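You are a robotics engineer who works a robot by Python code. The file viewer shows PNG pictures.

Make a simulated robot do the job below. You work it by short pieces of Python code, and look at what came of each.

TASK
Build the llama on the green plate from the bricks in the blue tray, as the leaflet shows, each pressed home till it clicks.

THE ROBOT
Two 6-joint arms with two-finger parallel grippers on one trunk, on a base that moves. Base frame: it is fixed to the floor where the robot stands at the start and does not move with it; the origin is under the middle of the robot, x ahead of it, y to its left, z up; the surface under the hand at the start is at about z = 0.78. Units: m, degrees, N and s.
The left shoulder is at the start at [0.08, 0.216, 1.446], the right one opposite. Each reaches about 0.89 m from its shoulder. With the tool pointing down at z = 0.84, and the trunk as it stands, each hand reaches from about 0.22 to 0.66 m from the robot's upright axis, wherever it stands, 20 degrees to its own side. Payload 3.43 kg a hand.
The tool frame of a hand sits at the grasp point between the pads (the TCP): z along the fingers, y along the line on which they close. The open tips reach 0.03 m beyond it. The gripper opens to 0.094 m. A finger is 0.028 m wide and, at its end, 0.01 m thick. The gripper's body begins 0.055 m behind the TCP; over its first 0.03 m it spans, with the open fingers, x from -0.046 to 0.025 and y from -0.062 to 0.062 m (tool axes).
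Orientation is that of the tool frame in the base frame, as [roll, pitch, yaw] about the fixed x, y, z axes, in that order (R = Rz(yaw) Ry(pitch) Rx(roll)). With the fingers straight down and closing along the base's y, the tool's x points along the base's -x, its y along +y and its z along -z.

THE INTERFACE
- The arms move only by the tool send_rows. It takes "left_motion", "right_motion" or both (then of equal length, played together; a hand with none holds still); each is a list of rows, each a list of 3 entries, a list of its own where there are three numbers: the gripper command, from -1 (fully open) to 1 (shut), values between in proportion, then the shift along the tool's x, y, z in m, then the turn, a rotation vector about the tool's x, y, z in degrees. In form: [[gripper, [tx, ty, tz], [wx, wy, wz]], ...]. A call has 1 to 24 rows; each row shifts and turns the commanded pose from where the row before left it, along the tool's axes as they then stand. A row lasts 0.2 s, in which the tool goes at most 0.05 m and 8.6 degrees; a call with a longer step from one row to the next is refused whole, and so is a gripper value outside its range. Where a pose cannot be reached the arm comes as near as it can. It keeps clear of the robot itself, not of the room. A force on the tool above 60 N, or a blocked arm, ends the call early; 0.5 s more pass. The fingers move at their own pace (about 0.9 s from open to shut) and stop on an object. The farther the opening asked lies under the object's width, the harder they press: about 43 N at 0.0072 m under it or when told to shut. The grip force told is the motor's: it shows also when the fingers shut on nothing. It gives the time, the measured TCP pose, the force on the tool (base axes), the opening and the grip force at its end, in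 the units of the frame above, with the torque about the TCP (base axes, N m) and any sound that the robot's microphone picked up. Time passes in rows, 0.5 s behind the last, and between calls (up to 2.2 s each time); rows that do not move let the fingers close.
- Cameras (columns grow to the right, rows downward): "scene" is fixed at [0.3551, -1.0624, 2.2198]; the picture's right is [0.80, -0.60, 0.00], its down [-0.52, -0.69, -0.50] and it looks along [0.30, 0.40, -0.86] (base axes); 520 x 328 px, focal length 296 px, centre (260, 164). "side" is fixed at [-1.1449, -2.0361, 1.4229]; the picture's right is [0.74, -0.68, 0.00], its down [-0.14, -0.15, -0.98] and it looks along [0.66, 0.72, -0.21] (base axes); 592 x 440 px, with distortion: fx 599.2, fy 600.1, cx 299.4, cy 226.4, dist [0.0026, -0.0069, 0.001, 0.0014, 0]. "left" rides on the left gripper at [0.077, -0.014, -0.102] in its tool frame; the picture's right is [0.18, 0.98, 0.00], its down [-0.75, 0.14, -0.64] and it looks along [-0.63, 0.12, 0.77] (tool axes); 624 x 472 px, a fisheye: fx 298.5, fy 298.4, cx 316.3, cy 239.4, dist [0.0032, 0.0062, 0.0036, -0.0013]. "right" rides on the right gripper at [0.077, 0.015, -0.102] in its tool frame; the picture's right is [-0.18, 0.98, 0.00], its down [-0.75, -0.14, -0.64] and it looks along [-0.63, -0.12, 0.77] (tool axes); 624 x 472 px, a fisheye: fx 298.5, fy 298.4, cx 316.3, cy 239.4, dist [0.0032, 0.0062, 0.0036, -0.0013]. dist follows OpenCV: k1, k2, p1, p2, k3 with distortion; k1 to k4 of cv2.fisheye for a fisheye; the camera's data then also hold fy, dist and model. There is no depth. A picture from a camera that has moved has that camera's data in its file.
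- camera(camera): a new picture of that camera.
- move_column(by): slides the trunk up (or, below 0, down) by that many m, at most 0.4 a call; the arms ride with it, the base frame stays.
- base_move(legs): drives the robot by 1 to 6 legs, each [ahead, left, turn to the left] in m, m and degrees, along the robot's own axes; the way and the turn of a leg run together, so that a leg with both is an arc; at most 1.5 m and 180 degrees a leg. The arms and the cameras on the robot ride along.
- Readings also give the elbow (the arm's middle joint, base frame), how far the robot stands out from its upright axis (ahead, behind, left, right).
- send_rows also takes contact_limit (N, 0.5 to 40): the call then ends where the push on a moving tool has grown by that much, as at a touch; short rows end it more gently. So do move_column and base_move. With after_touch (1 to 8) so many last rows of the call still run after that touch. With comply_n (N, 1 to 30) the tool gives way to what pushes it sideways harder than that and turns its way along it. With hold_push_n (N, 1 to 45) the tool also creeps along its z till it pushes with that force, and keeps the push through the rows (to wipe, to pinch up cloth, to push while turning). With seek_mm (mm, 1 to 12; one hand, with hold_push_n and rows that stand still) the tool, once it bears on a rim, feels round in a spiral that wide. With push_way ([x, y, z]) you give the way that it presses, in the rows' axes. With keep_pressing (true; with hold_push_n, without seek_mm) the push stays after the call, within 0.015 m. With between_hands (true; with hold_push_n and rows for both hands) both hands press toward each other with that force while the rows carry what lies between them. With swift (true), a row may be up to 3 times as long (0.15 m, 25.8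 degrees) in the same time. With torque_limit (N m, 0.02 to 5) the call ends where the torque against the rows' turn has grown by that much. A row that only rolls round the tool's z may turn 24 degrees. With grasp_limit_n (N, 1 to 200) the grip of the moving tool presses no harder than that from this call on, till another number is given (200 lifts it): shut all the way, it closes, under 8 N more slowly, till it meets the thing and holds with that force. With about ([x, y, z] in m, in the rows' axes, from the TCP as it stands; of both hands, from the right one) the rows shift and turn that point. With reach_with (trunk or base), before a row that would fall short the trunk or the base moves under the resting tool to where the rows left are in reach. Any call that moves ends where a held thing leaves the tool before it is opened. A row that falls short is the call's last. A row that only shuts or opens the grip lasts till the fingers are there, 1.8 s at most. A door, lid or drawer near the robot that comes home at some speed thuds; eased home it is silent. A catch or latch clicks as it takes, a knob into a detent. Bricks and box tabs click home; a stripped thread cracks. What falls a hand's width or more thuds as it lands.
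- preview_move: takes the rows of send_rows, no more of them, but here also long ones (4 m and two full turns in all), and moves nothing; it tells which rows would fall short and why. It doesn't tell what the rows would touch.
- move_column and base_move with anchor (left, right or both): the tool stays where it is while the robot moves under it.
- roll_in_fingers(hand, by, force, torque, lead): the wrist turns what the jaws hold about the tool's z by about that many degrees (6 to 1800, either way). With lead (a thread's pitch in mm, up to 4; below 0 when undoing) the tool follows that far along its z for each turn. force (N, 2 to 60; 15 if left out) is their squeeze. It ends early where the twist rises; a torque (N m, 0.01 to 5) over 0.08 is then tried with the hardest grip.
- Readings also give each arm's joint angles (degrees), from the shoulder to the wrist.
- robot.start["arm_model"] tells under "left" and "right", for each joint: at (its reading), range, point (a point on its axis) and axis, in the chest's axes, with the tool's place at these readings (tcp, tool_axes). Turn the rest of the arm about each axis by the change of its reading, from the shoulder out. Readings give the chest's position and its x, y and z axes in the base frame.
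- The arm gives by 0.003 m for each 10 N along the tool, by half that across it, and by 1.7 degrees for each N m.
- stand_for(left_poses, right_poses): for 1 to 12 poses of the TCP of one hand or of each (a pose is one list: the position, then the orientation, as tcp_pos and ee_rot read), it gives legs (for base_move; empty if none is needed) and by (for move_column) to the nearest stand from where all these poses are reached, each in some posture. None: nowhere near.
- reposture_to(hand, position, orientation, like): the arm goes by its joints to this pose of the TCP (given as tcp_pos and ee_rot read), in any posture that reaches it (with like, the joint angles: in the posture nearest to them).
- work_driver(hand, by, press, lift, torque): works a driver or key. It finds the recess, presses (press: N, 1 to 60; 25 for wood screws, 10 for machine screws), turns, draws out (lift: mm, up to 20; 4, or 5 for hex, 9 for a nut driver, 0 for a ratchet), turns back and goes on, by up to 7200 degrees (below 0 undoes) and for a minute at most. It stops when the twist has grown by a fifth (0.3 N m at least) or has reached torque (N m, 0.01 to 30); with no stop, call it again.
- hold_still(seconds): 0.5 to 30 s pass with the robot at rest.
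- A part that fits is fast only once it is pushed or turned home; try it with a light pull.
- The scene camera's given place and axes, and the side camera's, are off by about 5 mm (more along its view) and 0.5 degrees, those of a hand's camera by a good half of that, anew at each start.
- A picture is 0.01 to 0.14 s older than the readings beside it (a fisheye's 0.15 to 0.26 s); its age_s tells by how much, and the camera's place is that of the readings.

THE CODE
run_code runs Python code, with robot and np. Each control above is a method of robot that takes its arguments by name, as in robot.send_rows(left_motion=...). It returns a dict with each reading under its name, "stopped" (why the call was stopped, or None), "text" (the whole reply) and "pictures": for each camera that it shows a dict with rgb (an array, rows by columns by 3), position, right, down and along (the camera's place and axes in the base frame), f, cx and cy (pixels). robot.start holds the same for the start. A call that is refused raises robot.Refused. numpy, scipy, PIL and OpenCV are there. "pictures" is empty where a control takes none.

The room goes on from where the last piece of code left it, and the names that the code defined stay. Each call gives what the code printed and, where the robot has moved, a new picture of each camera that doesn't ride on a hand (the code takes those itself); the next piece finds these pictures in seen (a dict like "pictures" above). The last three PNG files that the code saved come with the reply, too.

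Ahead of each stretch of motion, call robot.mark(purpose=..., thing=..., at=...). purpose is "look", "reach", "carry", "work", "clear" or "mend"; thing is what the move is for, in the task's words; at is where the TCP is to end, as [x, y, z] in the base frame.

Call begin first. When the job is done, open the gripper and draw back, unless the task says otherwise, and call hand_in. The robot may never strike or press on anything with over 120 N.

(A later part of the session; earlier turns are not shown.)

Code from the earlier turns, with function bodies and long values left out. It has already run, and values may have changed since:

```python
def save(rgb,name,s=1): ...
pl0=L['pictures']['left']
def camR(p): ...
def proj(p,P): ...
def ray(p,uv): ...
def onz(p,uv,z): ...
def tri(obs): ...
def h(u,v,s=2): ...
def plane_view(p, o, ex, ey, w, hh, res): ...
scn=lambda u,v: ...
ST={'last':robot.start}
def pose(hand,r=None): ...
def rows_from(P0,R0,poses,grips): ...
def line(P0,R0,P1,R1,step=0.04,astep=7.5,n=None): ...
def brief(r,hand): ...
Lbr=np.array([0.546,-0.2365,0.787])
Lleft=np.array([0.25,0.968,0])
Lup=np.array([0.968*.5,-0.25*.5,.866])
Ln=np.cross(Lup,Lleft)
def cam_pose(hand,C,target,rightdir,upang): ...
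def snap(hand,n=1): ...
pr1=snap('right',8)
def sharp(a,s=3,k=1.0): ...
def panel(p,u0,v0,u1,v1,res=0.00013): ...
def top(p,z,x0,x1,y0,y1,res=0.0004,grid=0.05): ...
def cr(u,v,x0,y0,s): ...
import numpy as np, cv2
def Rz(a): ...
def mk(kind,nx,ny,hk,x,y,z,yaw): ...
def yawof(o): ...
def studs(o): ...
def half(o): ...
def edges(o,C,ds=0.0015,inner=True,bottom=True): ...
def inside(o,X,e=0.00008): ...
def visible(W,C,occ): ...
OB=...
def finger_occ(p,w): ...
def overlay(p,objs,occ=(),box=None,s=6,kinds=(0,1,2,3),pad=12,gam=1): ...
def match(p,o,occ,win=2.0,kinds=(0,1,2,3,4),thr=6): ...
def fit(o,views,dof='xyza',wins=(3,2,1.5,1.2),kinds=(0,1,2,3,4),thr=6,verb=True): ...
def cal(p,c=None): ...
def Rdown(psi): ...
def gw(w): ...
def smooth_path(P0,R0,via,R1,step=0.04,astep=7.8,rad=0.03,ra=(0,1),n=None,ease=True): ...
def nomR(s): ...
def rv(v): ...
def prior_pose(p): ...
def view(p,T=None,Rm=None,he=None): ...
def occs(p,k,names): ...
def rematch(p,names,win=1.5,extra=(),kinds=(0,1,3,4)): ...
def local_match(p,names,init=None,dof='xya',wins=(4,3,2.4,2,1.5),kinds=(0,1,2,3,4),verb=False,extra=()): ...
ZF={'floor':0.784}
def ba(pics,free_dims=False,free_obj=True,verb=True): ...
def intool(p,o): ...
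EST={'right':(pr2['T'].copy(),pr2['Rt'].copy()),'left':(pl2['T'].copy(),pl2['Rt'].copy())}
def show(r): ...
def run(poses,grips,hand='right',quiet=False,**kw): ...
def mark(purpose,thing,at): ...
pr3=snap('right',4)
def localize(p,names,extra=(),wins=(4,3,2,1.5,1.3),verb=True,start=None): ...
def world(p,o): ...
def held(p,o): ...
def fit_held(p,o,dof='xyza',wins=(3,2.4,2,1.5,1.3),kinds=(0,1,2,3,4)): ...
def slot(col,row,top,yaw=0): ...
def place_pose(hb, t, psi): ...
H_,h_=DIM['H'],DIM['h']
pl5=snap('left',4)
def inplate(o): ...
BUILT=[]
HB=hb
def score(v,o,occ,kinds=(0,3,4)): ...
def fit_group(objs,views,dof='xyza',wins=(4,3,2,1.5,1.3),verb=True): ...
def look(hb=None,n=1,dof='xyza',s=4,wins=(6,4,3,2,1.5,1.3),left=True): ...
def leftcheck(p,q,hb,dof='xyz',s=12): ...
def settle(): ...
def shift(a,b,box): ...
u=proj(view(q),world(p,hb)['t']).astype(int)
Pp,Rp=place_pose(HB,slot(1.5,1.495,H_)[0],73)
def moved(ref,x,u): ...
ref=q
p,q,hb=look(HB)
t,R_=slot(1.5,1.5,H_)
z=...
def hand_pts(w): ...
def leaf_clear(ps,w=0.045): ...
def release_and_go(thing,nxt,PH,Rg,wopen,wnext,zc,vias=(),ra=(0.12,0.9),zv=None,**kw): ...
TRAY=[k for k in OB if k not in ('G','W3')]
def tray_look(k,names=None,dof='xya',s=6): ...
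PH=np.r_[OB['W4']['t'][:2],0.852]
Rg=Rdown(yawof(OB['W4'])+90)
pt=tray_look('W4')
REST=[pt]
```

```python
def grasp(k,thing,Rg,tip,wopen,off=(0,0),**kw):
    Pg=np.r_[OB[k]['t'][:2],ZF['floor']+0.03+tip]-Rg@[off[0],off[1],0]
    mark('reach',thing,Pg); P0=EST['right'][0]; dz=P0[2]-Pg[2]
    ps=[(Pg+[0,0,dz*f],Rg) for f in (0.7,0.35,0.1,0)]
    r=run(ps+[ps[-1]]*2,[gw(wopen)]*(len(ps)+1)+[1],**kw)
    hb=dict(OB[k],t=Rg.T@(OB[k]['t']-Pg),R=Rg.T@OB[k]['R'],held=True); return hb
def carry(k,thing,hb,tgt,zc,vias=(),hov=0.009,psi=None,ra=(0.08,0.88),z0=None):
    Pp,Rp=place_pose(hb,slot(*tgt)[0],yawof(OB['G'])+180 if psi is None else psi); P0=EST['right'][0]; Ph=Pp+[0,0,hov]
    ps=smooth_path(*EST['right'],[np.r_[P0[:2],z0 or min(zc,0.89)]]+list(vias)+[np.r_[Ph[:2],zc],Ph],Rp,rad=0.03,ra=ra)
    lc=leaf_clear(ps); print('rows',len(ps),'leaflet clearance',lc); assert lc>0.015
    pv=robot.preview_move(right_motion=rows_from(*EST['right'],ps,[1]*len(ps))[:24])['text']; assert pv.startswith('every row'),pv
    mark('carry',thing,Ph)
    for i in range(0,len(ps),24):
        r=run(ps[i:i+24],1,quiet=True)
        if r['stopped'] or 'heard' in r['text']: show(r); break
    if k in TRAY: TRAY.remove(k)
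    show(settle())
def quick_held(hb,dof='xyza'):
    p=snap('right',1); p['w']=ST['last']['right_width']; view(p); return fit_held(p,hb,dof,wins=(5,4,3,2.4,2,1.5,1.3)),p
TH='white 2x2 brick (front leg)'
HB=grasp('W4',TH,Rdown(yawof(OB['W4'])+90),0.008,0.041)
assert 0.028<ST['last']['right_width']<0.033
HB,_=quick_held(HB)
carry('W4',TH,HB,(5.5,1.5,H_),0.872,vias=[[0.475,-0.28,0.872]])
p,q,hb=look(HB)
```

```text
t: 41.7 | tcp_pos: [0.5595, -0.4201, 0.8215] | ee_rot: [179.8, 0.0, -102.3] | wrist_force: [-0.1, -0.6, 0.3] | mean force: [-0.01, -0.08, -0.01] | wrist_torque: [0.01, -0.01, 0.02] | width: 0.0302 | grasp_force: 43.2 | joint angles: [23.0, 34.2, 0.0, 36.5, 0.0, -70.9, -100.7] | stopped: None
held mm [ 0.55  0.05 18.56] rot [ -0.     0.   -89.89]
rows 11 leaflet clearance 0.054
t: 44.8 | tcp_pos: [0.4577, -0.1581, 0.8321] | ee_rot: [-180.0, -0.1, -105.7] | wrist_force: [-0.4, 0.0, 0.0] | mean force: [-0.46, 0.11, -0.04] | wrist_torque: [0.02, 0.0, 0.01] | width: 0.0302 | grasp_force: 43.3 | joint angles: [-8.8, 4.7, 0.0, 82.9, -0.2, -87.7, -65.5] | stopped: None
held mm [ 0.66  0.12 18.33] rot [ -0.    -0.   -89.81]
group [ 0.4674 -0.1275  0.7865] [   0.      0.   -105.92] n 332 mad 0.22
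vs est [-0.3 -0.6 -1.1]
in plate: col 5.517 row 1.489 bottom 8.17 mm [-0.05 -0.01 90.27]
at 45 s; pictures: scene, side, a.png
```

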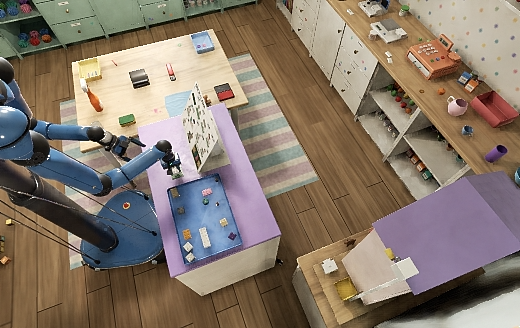

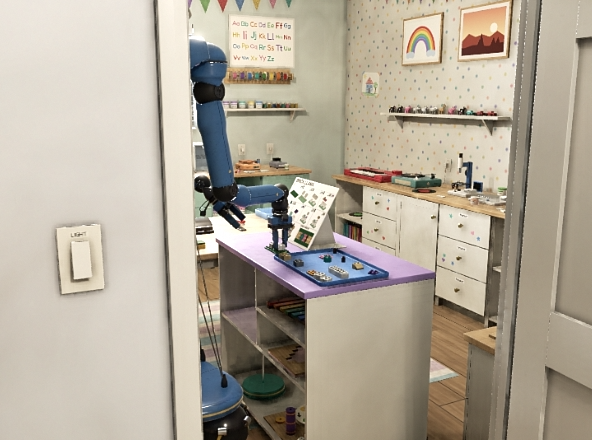

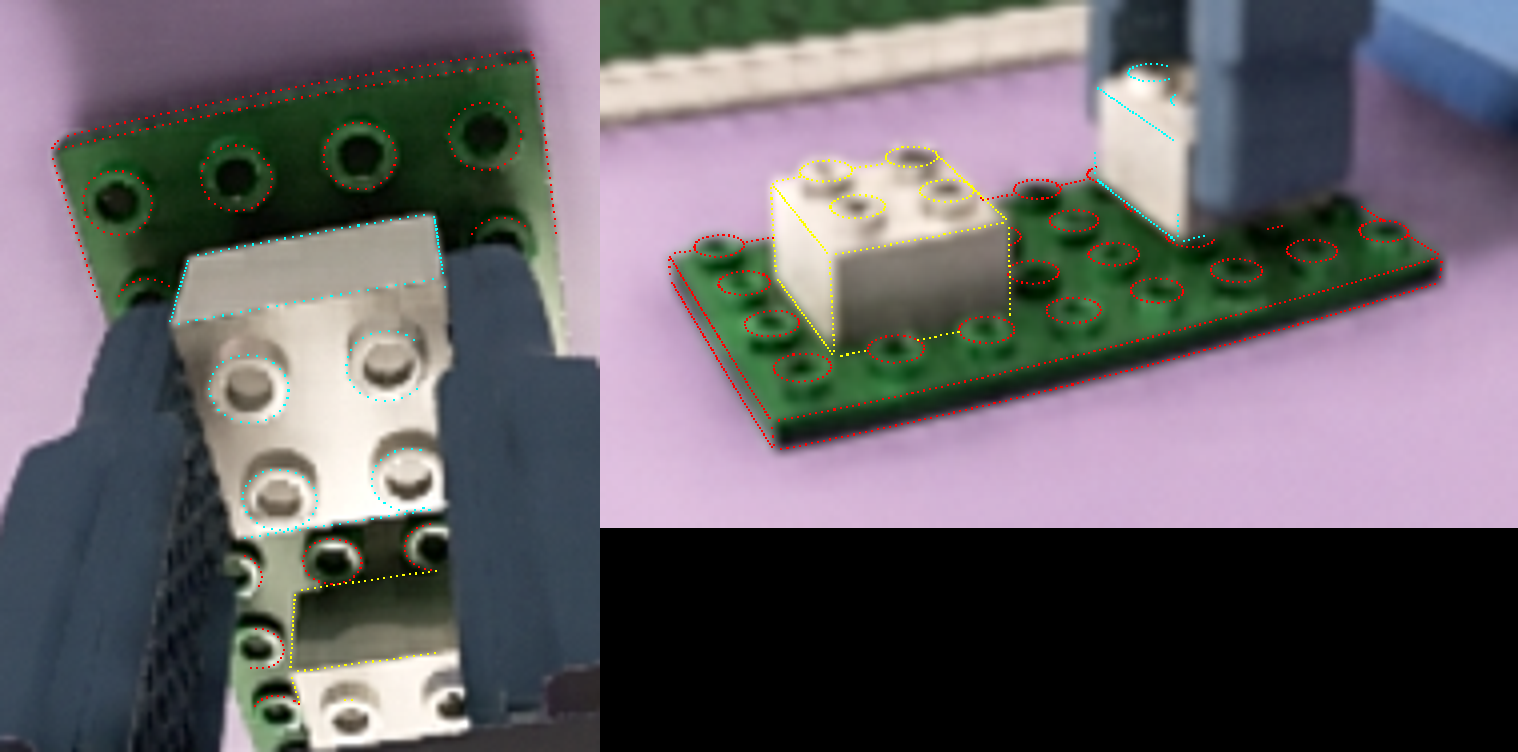

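```python
BIAS=np.array([-0.012,0.005])
def offs(p,hb,tgt):
    w_=world(p,hb); q_,e=inplate(dict(w_,t=w_['t']-w_['R']@[0,0,half(hb)[2]]))
    return np.array([(q_[0]/.016+3.5-tgt[0]-BIAS[0])*16,(q_[1]/.016+1.5-tgt[1]-BIAS[1])*16,(q_[2]-tgt[2]+half(hb)[2])*1e3,(e[2]+45)%90-45])
def align(thing,hb,tgt,z=0.0052,psi=None,purpose='carry',noyaw=False):
    psi=yawof(OB['G'])+180 if psi is None else psi; t=slot(tgt[0]+BIAS[0],tgt[1]+BIAS[1],tgt[2])[0]
    Pp,Rp=place_pose(hb,t,psi)
    if noyaw: Rp=EST['right'][1]; Pp=t-Rp@hb['t']
    mark(purpose,thing,Pp+[0,0,z]); run([(Pp+[0,0,z],Rp)],1,quiet=True); r=settle(); print('F',r.get('right_mean force',r['right_wrist_force'])); return Pp
def press(thing,Pp,F=32,n=4):
    mark('work',thing,Pp); r=run([EST['right']]*n,1,hold_push_n=F); click='click' in r['text']
    r=run([EST['right']]*4,1,hold_push_n=1.5); return click or 'click' in r['text']
HB=hb; TGT=(5.5,1.5,H_)
Pp=align(TH,HB,TGT); p,q,hb=look(HB); o=offs(p,hb,TGT); print('offs',o)
if np.hypot(*o[:2])<0.6:
    print('click',press(TH,Pp)); p,q,hb=look(HB); print('offs',offs(p,hb,TGT))
```

```text
F [0.21, -0.15, 0.03]
held mm [ 0.64  0.09 18.34] rot [ -0.     0.   -89.86]
group [ 0.4667 -0.1279  0.7862] [   0.      0.   -106.11] n 308 mad 0.2
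vs est [-0.2 -0.2 -0.4]
in plate: col 5.462 row 1.537 bottom 4.82 mm [-0.06 -0.   90.33]
offs [-0.4155  0.5158  4.8206  0.33  ]
at 46 s; pictures: scene, side, a.png
```

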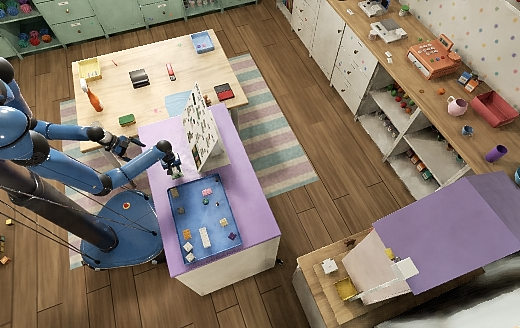

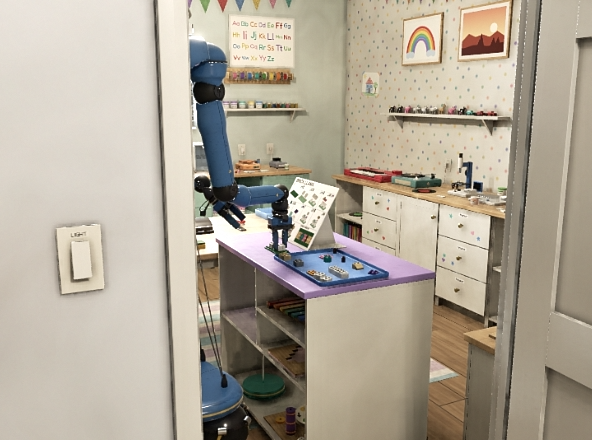

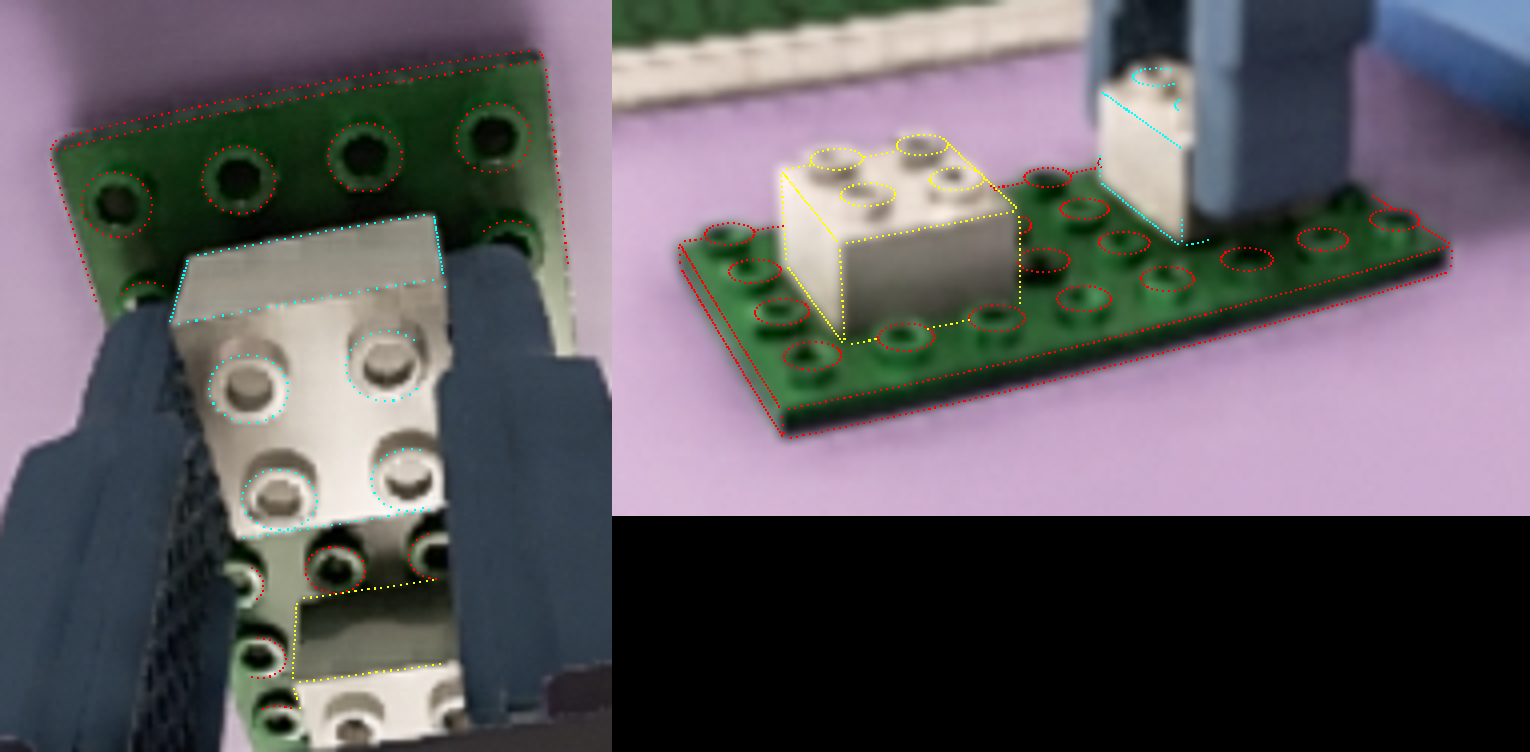

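```python
def nudge(o,gain=0.65,dz=0):
    P,Rm=EST['right']; d=OB['G']['R']@np.array([-o[0]*gain,-o[1]*gain,dz])*1e-3
    run([(P+d,Rm)],1,quiet=True)
mark('work',TH,Pp); nudge(o)
print('click',press(TH,Pp)); p,q,hb=look(HB); print('offs',offs(p,hb,TGT))
```

```text
t: 47.2 | tcp_pos: [0.4583, -0.1571, 0.8241] | ee_rot: [-180.0, 0.1, -105.7] | wrist_force: [-4.3, -1.9, 33.2] | mean force: [-2.82, -1.25, 17.27] | wrist_torque: [0.07, 0.37, -0.01] | width: 0.0302 | grasp_force: 43.1 | joint angles: [-8.6, 5.6, 0.0, 79.9, 0.1, -85.8, -65.7] | heard: click | stopped: None
t: 48.2 | tcp_pos: [0.4577, -0.1581, 0.8246] | ee_rot: [-180.0, 0.1, -105.8] | wrist_force: [-0.3, -0.6, 1.0] | mean force: [-1.39, -0.7, 8.14] | wrist_torque: [0.11, 0.0, -0.02] | width: 0.0302 | grasp_force: 42.7 | joint angles: [-8.8, 5.0, 0.0, 81.1, 0.0, -86.2, -65.4] | stopped: None
click True
held mm [ 0.49  0.04 18.62] rot [ -0.    -0.   -89.97]
group [ 0.4665 -0.1278  0.7869] [   0.      0.   -105.84] n 280 mad 0.21
vs est [ 0.3  0.2 -1.8]
in plate: col 5.481 row 1.503 bottom -0.20 mm [ 0.1   0.02 90.06]
offs [-0.1168 -0.0378 -0.1988  0.06  ]
at 48 s; pictures: scene, side, a.png
```

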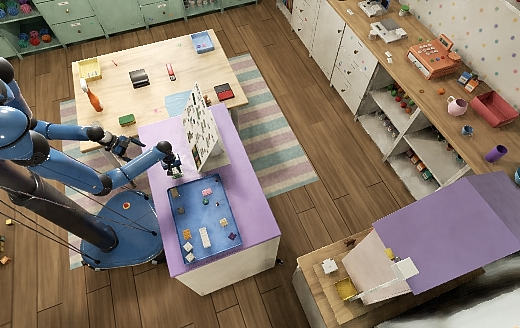

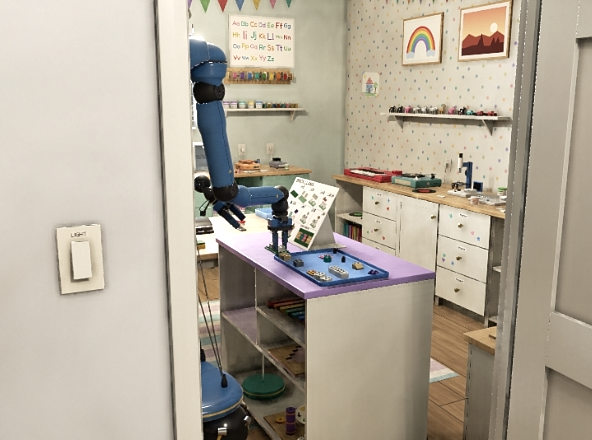

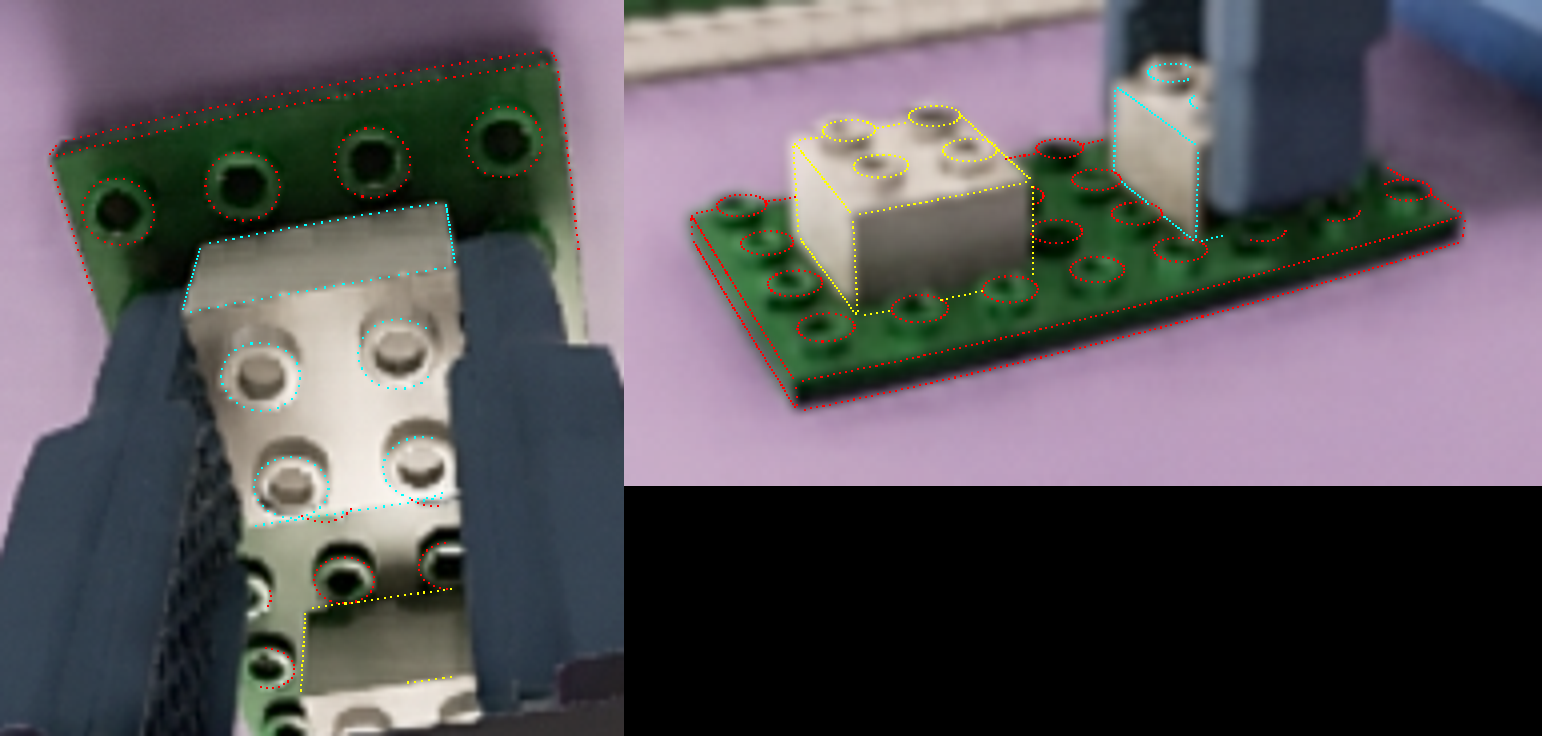

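```python
def built(k,tgt,yaw=0):
    t,R_=slot(*tgt,yaw); OB[k]=dict(OB[k],t=t,R=R_); BUILT.append(k)
built('W4',TGT)
PH=np.r_[OB['L6']['t'][:2],0.852]; Rg=Rdown(yawof(OB['L6'])+180)
release_and_go(TH,'white 2x6 brick (body)',PH,Rg,0.041,0.041,0.872)
TH='white 2x6 brick (body)'
pt=tray_look('L6'); REST.append(pt); save(pt['rgb'],'r.png',2)
```

```text
rows 14 leaflet clearance 0.073
t: 52.8 | tcp_pos: [0.3917, -0.5644, 0.8545] | ee_rot: [179.8, -0.3, -106.1] | wrist_force: [0.5, 0.3, 0.4] | mean force: [0.01, -0.22, 0.18] | wrist_torque: [-0.01, -0.04, -0.02] | width: 0.0414 | grasp_force: 0.0 | joint angles: [48.2, 19.0, 0.0, 67.7, -0.3, -86.6, -122.1] | stopped: None
['W1', 'W2', 'L6', 'SL', 'PU', 'OR']
loc right [ 0.3907 -0.5651  0.8527] [ 179.88   -0.16 -106.26] vs read [-0.6 -0.3 -2. ] [ 0.11 -0.11 -0.13] vs est [-0.9  0.3  0.7] n 1623 mad 0.27
t [ 0.3917 -0.5655  0.8022] rpy [   0.      0.   -106.25] n 618 mad 0.3
moved mm [ 0.1 -0.1  0. ] in tool [-0.  -1.2 50.5]
at 53 s; pictures: scene, side, a.png, r.png
```

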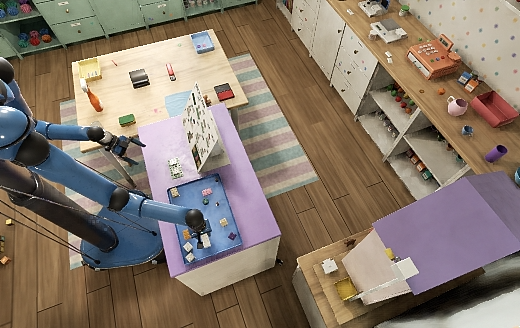

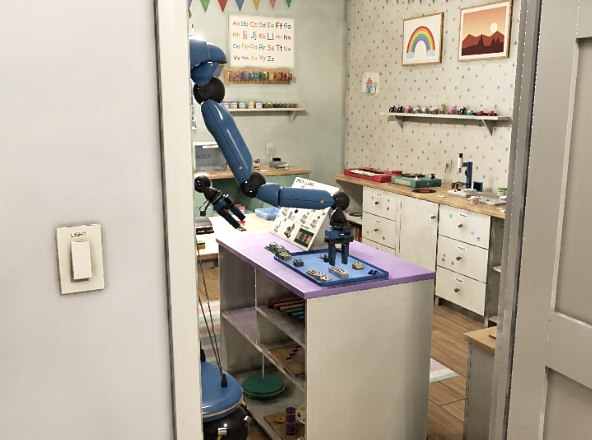

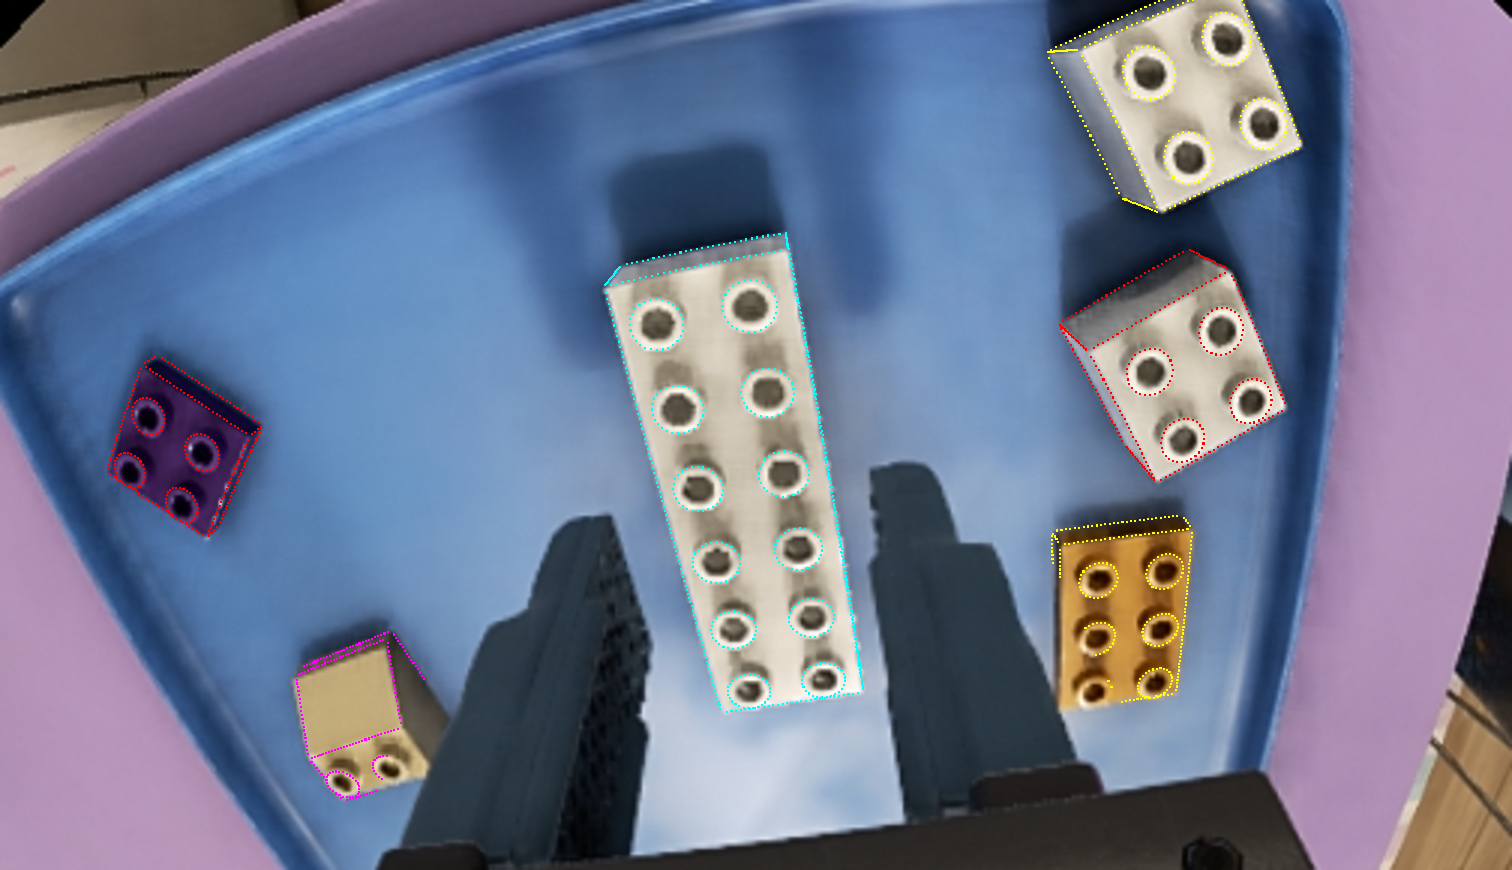

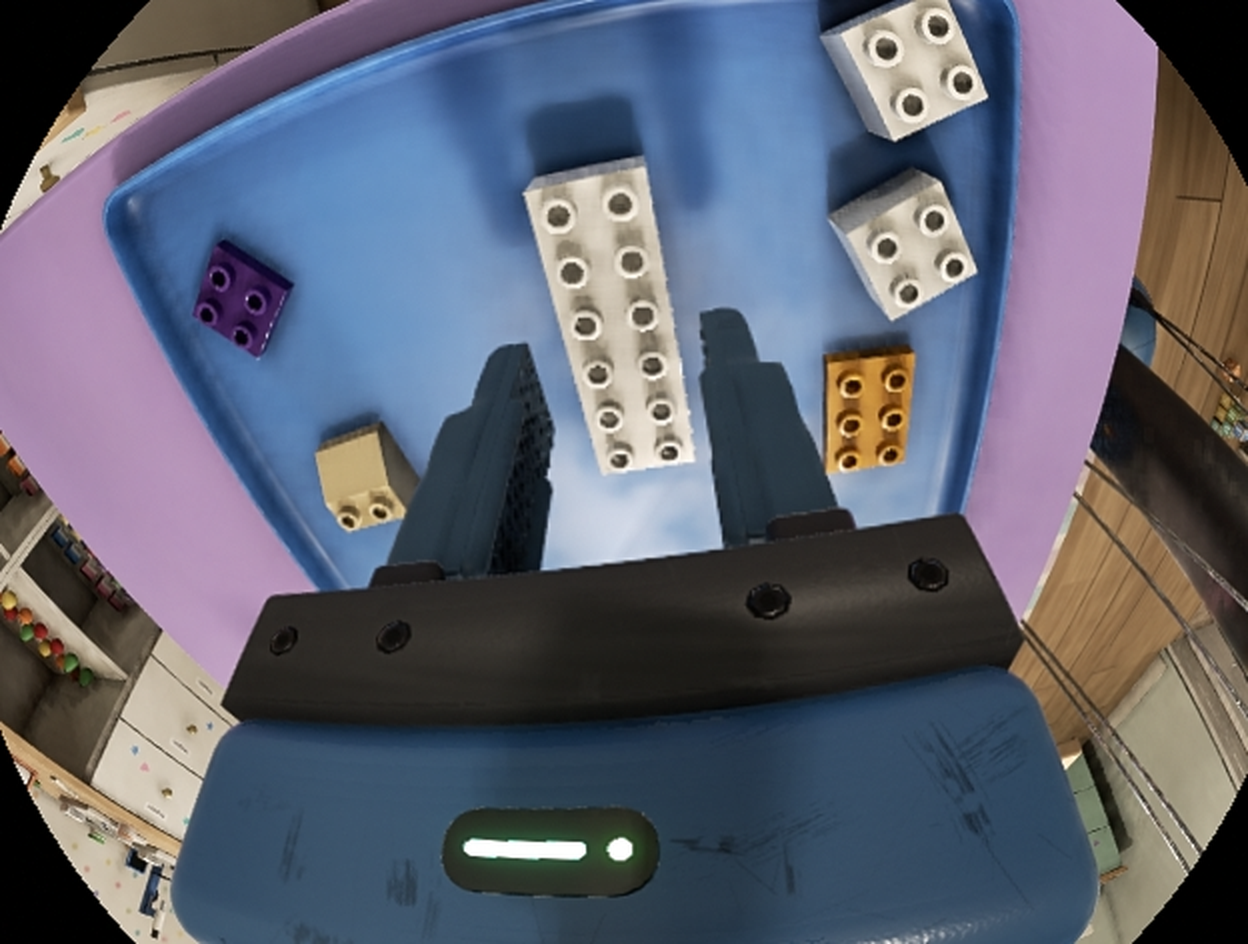

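```python
HB=grasp('L6',TH,Rdown(yawof(OB['L6'])+180),0.005,0.041)
assert 0.028<ST['last']['right_width']<0.033
HB,pg=quick_held(HB); TGT=(3.5,1.5,2*H_)
carry('L6',TH,HB,TGT,0.88)
p,q,hb=look(HB); o=offs(p,hb,TGT); print('offs',o); _=fit_held(p,hb,'xyzrpa')
```

```text
t: 54.5 | tcp_pos: [0.3928, -0.5646, 0.8201] | ee_rot: [179.8, -0.3, -106.1] | wrist_force: [0.4, 0.6, 0.3] | mean force: [0.01, -0.11, 0.02] | wrist_torque: [0.01, 0.03, 0.02] | width: 0.0302 | grasp_force: 43.1 | joint angles: [48.1, 20.8, 0.0, 58.6, -0.3, -79.4, -122.0] | stopped: None
held mm [-0.19  0.15 16.45] rot [   0.     -0.   -179.95]
rows 15 leaflet clearance 0.076
t: 58.5 | tcp_pos: [0.4674, -0.1279, 0.849] | ee_rot: [-179.9, -0.1, -106.1] | wrist_force: [0.1, -0.2, -0.5] | mean force: [-0.08, -0.13, -0.28] | wrist_torque: [0.04, -0.01, -0.01] | width: 0.0302 | grasp_force: 43.1 | joint angles: [-12.9, 6.8, 0.0, 83.4, -0.1, -90.2, -61.0] | stopped: None
held mm [-0.19  0.09 16.42] rot [   0.     -0.   -179.92]
group [ 0.4659 -0.1278  0.7859] [   0.      0.   -105.67] n 468 mad 0.2
vs est [ 0.5  0.2 -0.8]
in plate: col 3.477 row 1.569 bottom 27.46 mm [ 0.06 -0.08 -0.25]
offs [-0.1731  1.0318  8.2617 -0.25  ]
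held mm [-0.2   0.09 16.43] rot [   0.07    0.12 -179.92]
at 58 s; pictures: scene, side, a.png
```

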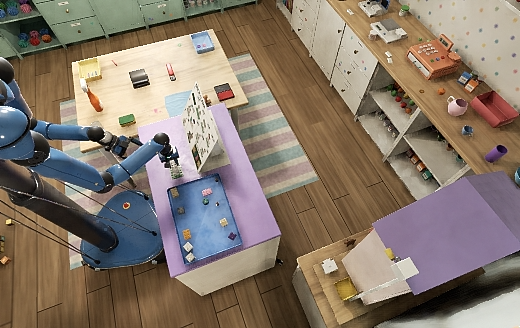

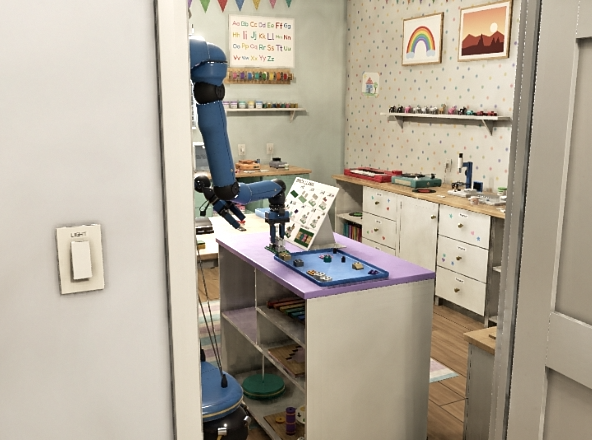

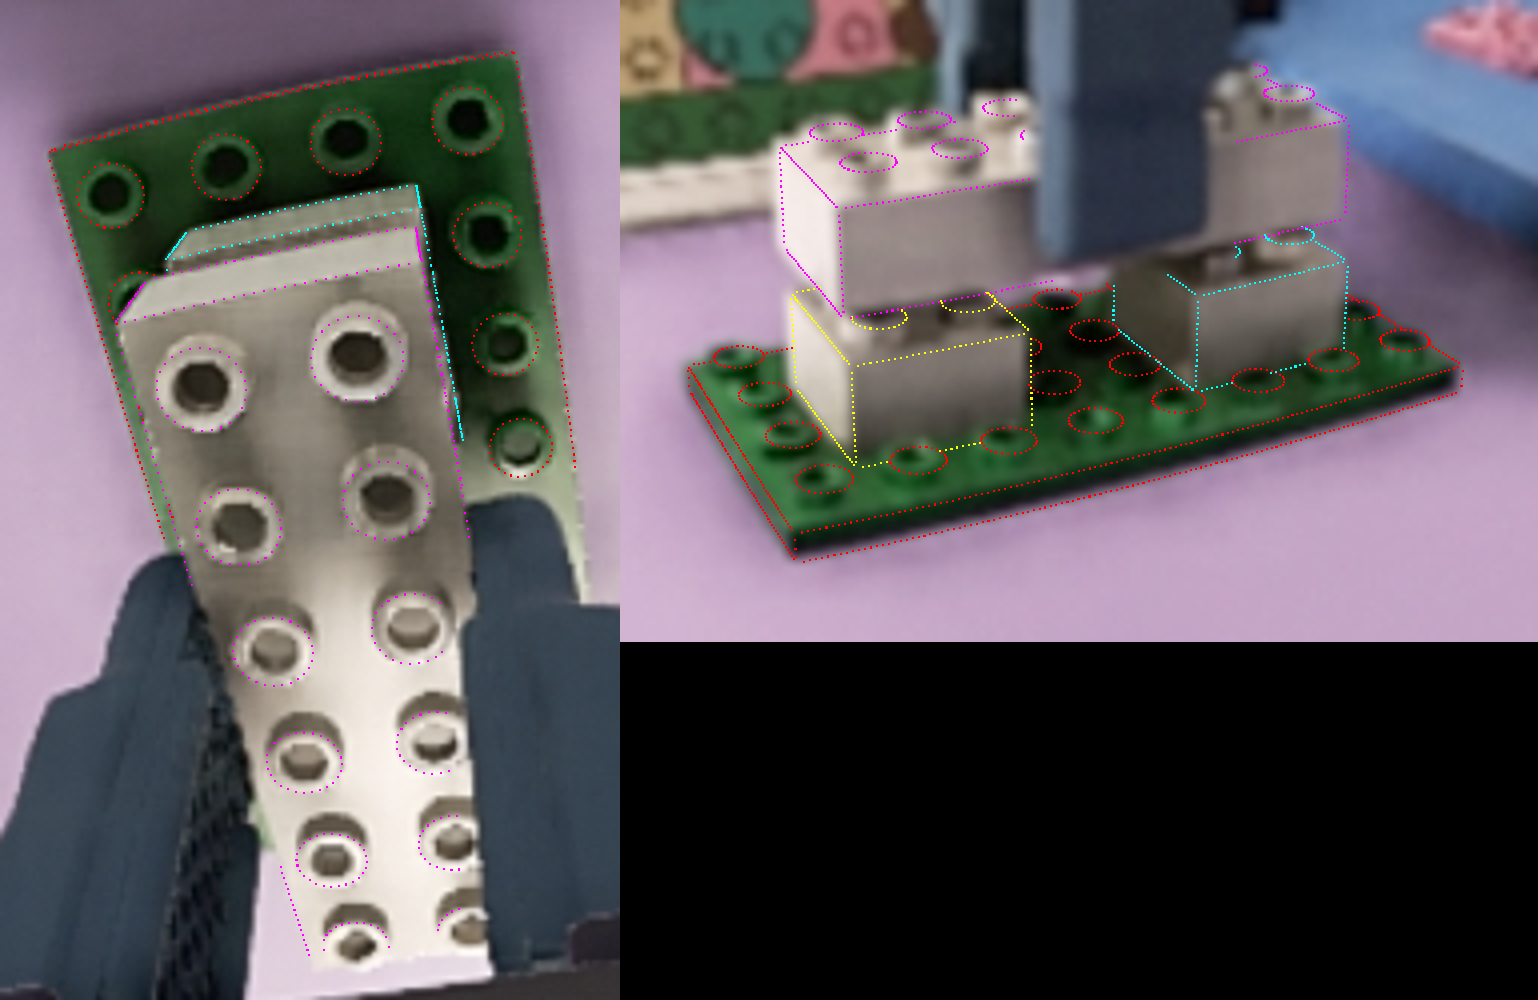

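```python
def finish(thing,hb,tgt,F=32,n=4,psi=None,tol=0.8,dof='xyza',noyaw=False):
    Pp=align(thing,hb,tgt,0.0056,psi,noyaw=noyaw); p,q,h2=look(hb,dof=dof); o=offs(p,h2,tgt); print('offs',o)
    if np.hypot(*o[:2])>tol or (abs(o[3])>0.7 and not noyaw): print('NOT PRESSED'); return p,q,h2,Pp,o
    if np.hypot(*o[:2])>0.35: mark('work',thing,Pp); nudge(o)
    print('click',press(thing,Pp,F,n)); p,q,h2=look(hb,dof=dof); o=offs(p,h2,tgt); print('offs',o); return p,q,h2,Pp,o
HB=hb; p,q,hb,Pp,o=finish(TH,HB,TGT,F=40,n=5)
```

```text
F [0.18, 0.32, -0.18]
held mm [-0.19  0.12 16.38] rot [  0.    -0.   179.99]
group [ 0.4666 -0.1273  0.7858] [   0.      0.   -105.86] n 486 mad 0.25
vs est [ 0.4 -0.1  0.7]
in plate: col 3.531 row 1.494 bottom 25.53 mm [ 0.05 -0.05  0.15]
offs [ 0.6919 -0.1707  6.329   0.15  ]
t: 61.3 | tcp_pos: [0.468, -0.1265, 0.8416] | ee_rot: [-179.8, -0.1, -105.6] | wrist_force: [-4.1, -3.0, 37.3] | mean force: [-2.99, -1.57, 20.19] | wrist_torque: [-0.29, 0.47, -0.06] | width: 0.0302 | grasp_force: 42.9 | joint angles: [-12.8, 7.6, 0.0, 80.5, -0.1, -88.3, -61.6] | heard: click | stopped: None
t: 62.3 | tcp_pos: [0.4676, -0.1269, 0.8416] | ee_rot: [-179.8, -0.1, -105.6] | wrist_force: [-0.1, 0.3, 0.1] | mean force: [-1.5, -0.63, 9.98] | wrist_torque: [0.03, 0.01, 0.02] | width: 0.0302 | grasp_force: 43.1 | joint angles: [-12.9, 6.9, 0.0, 82.0, -0.1, -88.8, -61.5] | stopped: None
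click True
held mm [-0.16  0.12 16.25] rot [  0.    -0.   179.99]
group [ 0.4677 -0.127   0.7861] [   0.      0.   -105.48] n 485 mad 0.2
vs est [ 0.2 -0.3 -1.2]
in plate: col 3.503 row 1.503 bottom 19.79 mm [ 0.15 -0.08 -0.11]
offs [ 0.2455 -0.0386  0.5855 -0.11  ]
at 62 s; pictures: scene, side, a.png
```

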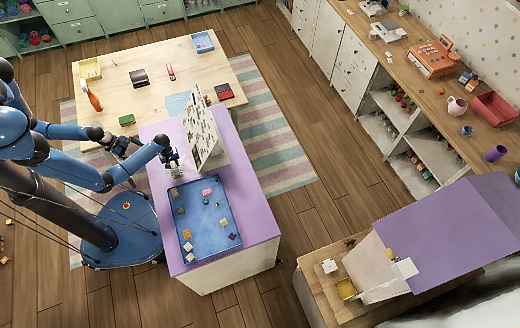

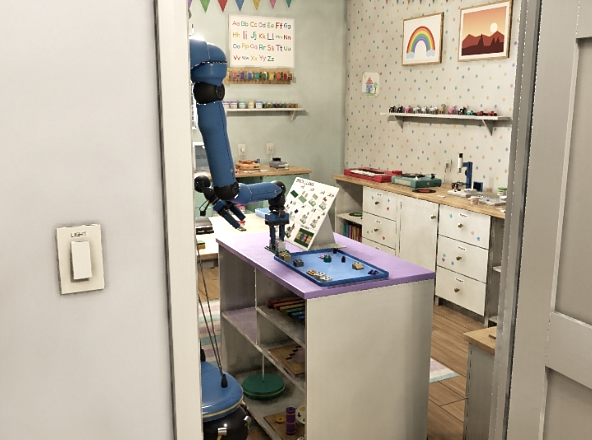

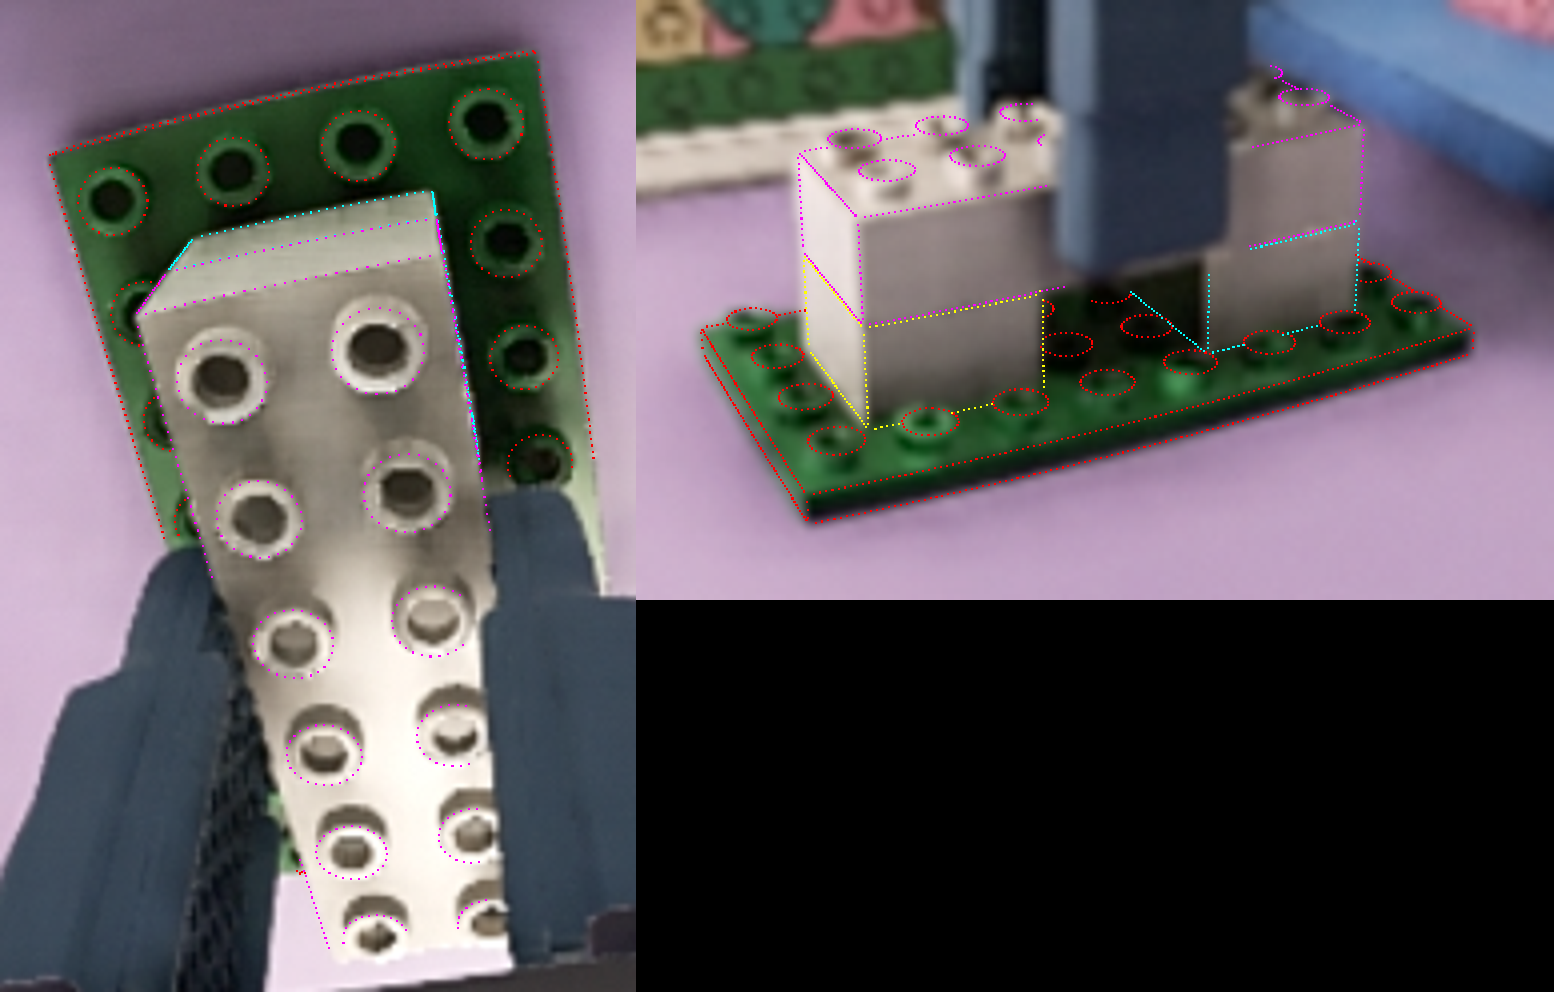

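```python
built('L6',TGT); BIAS[:]=[-0.005,0.003]
Rg=Rdown(yawof(OB['SL'])-180); PH=np.r_[OB['SL']['t'][:2],0.855]+Rg@[0.008,0,0]
release_and_go(TH,'tan slope brick (tail)',PH,Rg,0.041,0.041,0.895,ra=(0.055,0.995),astep=8.5)
TH='tan slope brick (tail)'
pt=tray_look('SL'); REST.append(pt)
def leftview(s=7,box=(235,85,395,235)):
    q=snap('left',3); q['w']=0.094; q['T'],q['Rt']=pl5['T'],pl5['Rt']; x0,y0,x1,y1=box
    save(q['rgb'][y0:y1,x0:x1][::-1,::-1],'l.png',s); return q
q=leftview()
```

```text
rows 23 leaflet clearance 0.072
t: 68.7 | tcp_pos: [0.507, -0.5508, 0.8565] | ee_rot: [-179.7, -0.3, 82.8] | wrist_force: [-0.1, 0.1, -0.1] | mean force: [-0.01, -0.07, 0.23] | wrist_torque: [-0.02, -0.02, -0.03] | width: 0.0409 | grasp_force: 0.1 | joint angles: [38.1, 36.6, 0.0, 38.7, 0.2, -75.7, 59.1] | stopped: None
['W1', 'SL', 'PU', 'OR']
loc right [ 0.5064 -0.5507  0.8539] [-179.83   -0.12   82.79] vs read [-0.5 -1.1 -1.9] [-0.18 -0.06 -0.01] vs est [-1.7 -1.7 -1.1] n 739 mad 0.23
t [ 0.5069 -0.557   0.8022] rpy [ 0.    0.   80.82] n 172 mad 0.25
moved mm [-0.2 -0.   0. ] in tool [-6.3  1.4 51.7]
at 69 s; pictures: scene, side, a.png, l.png
```

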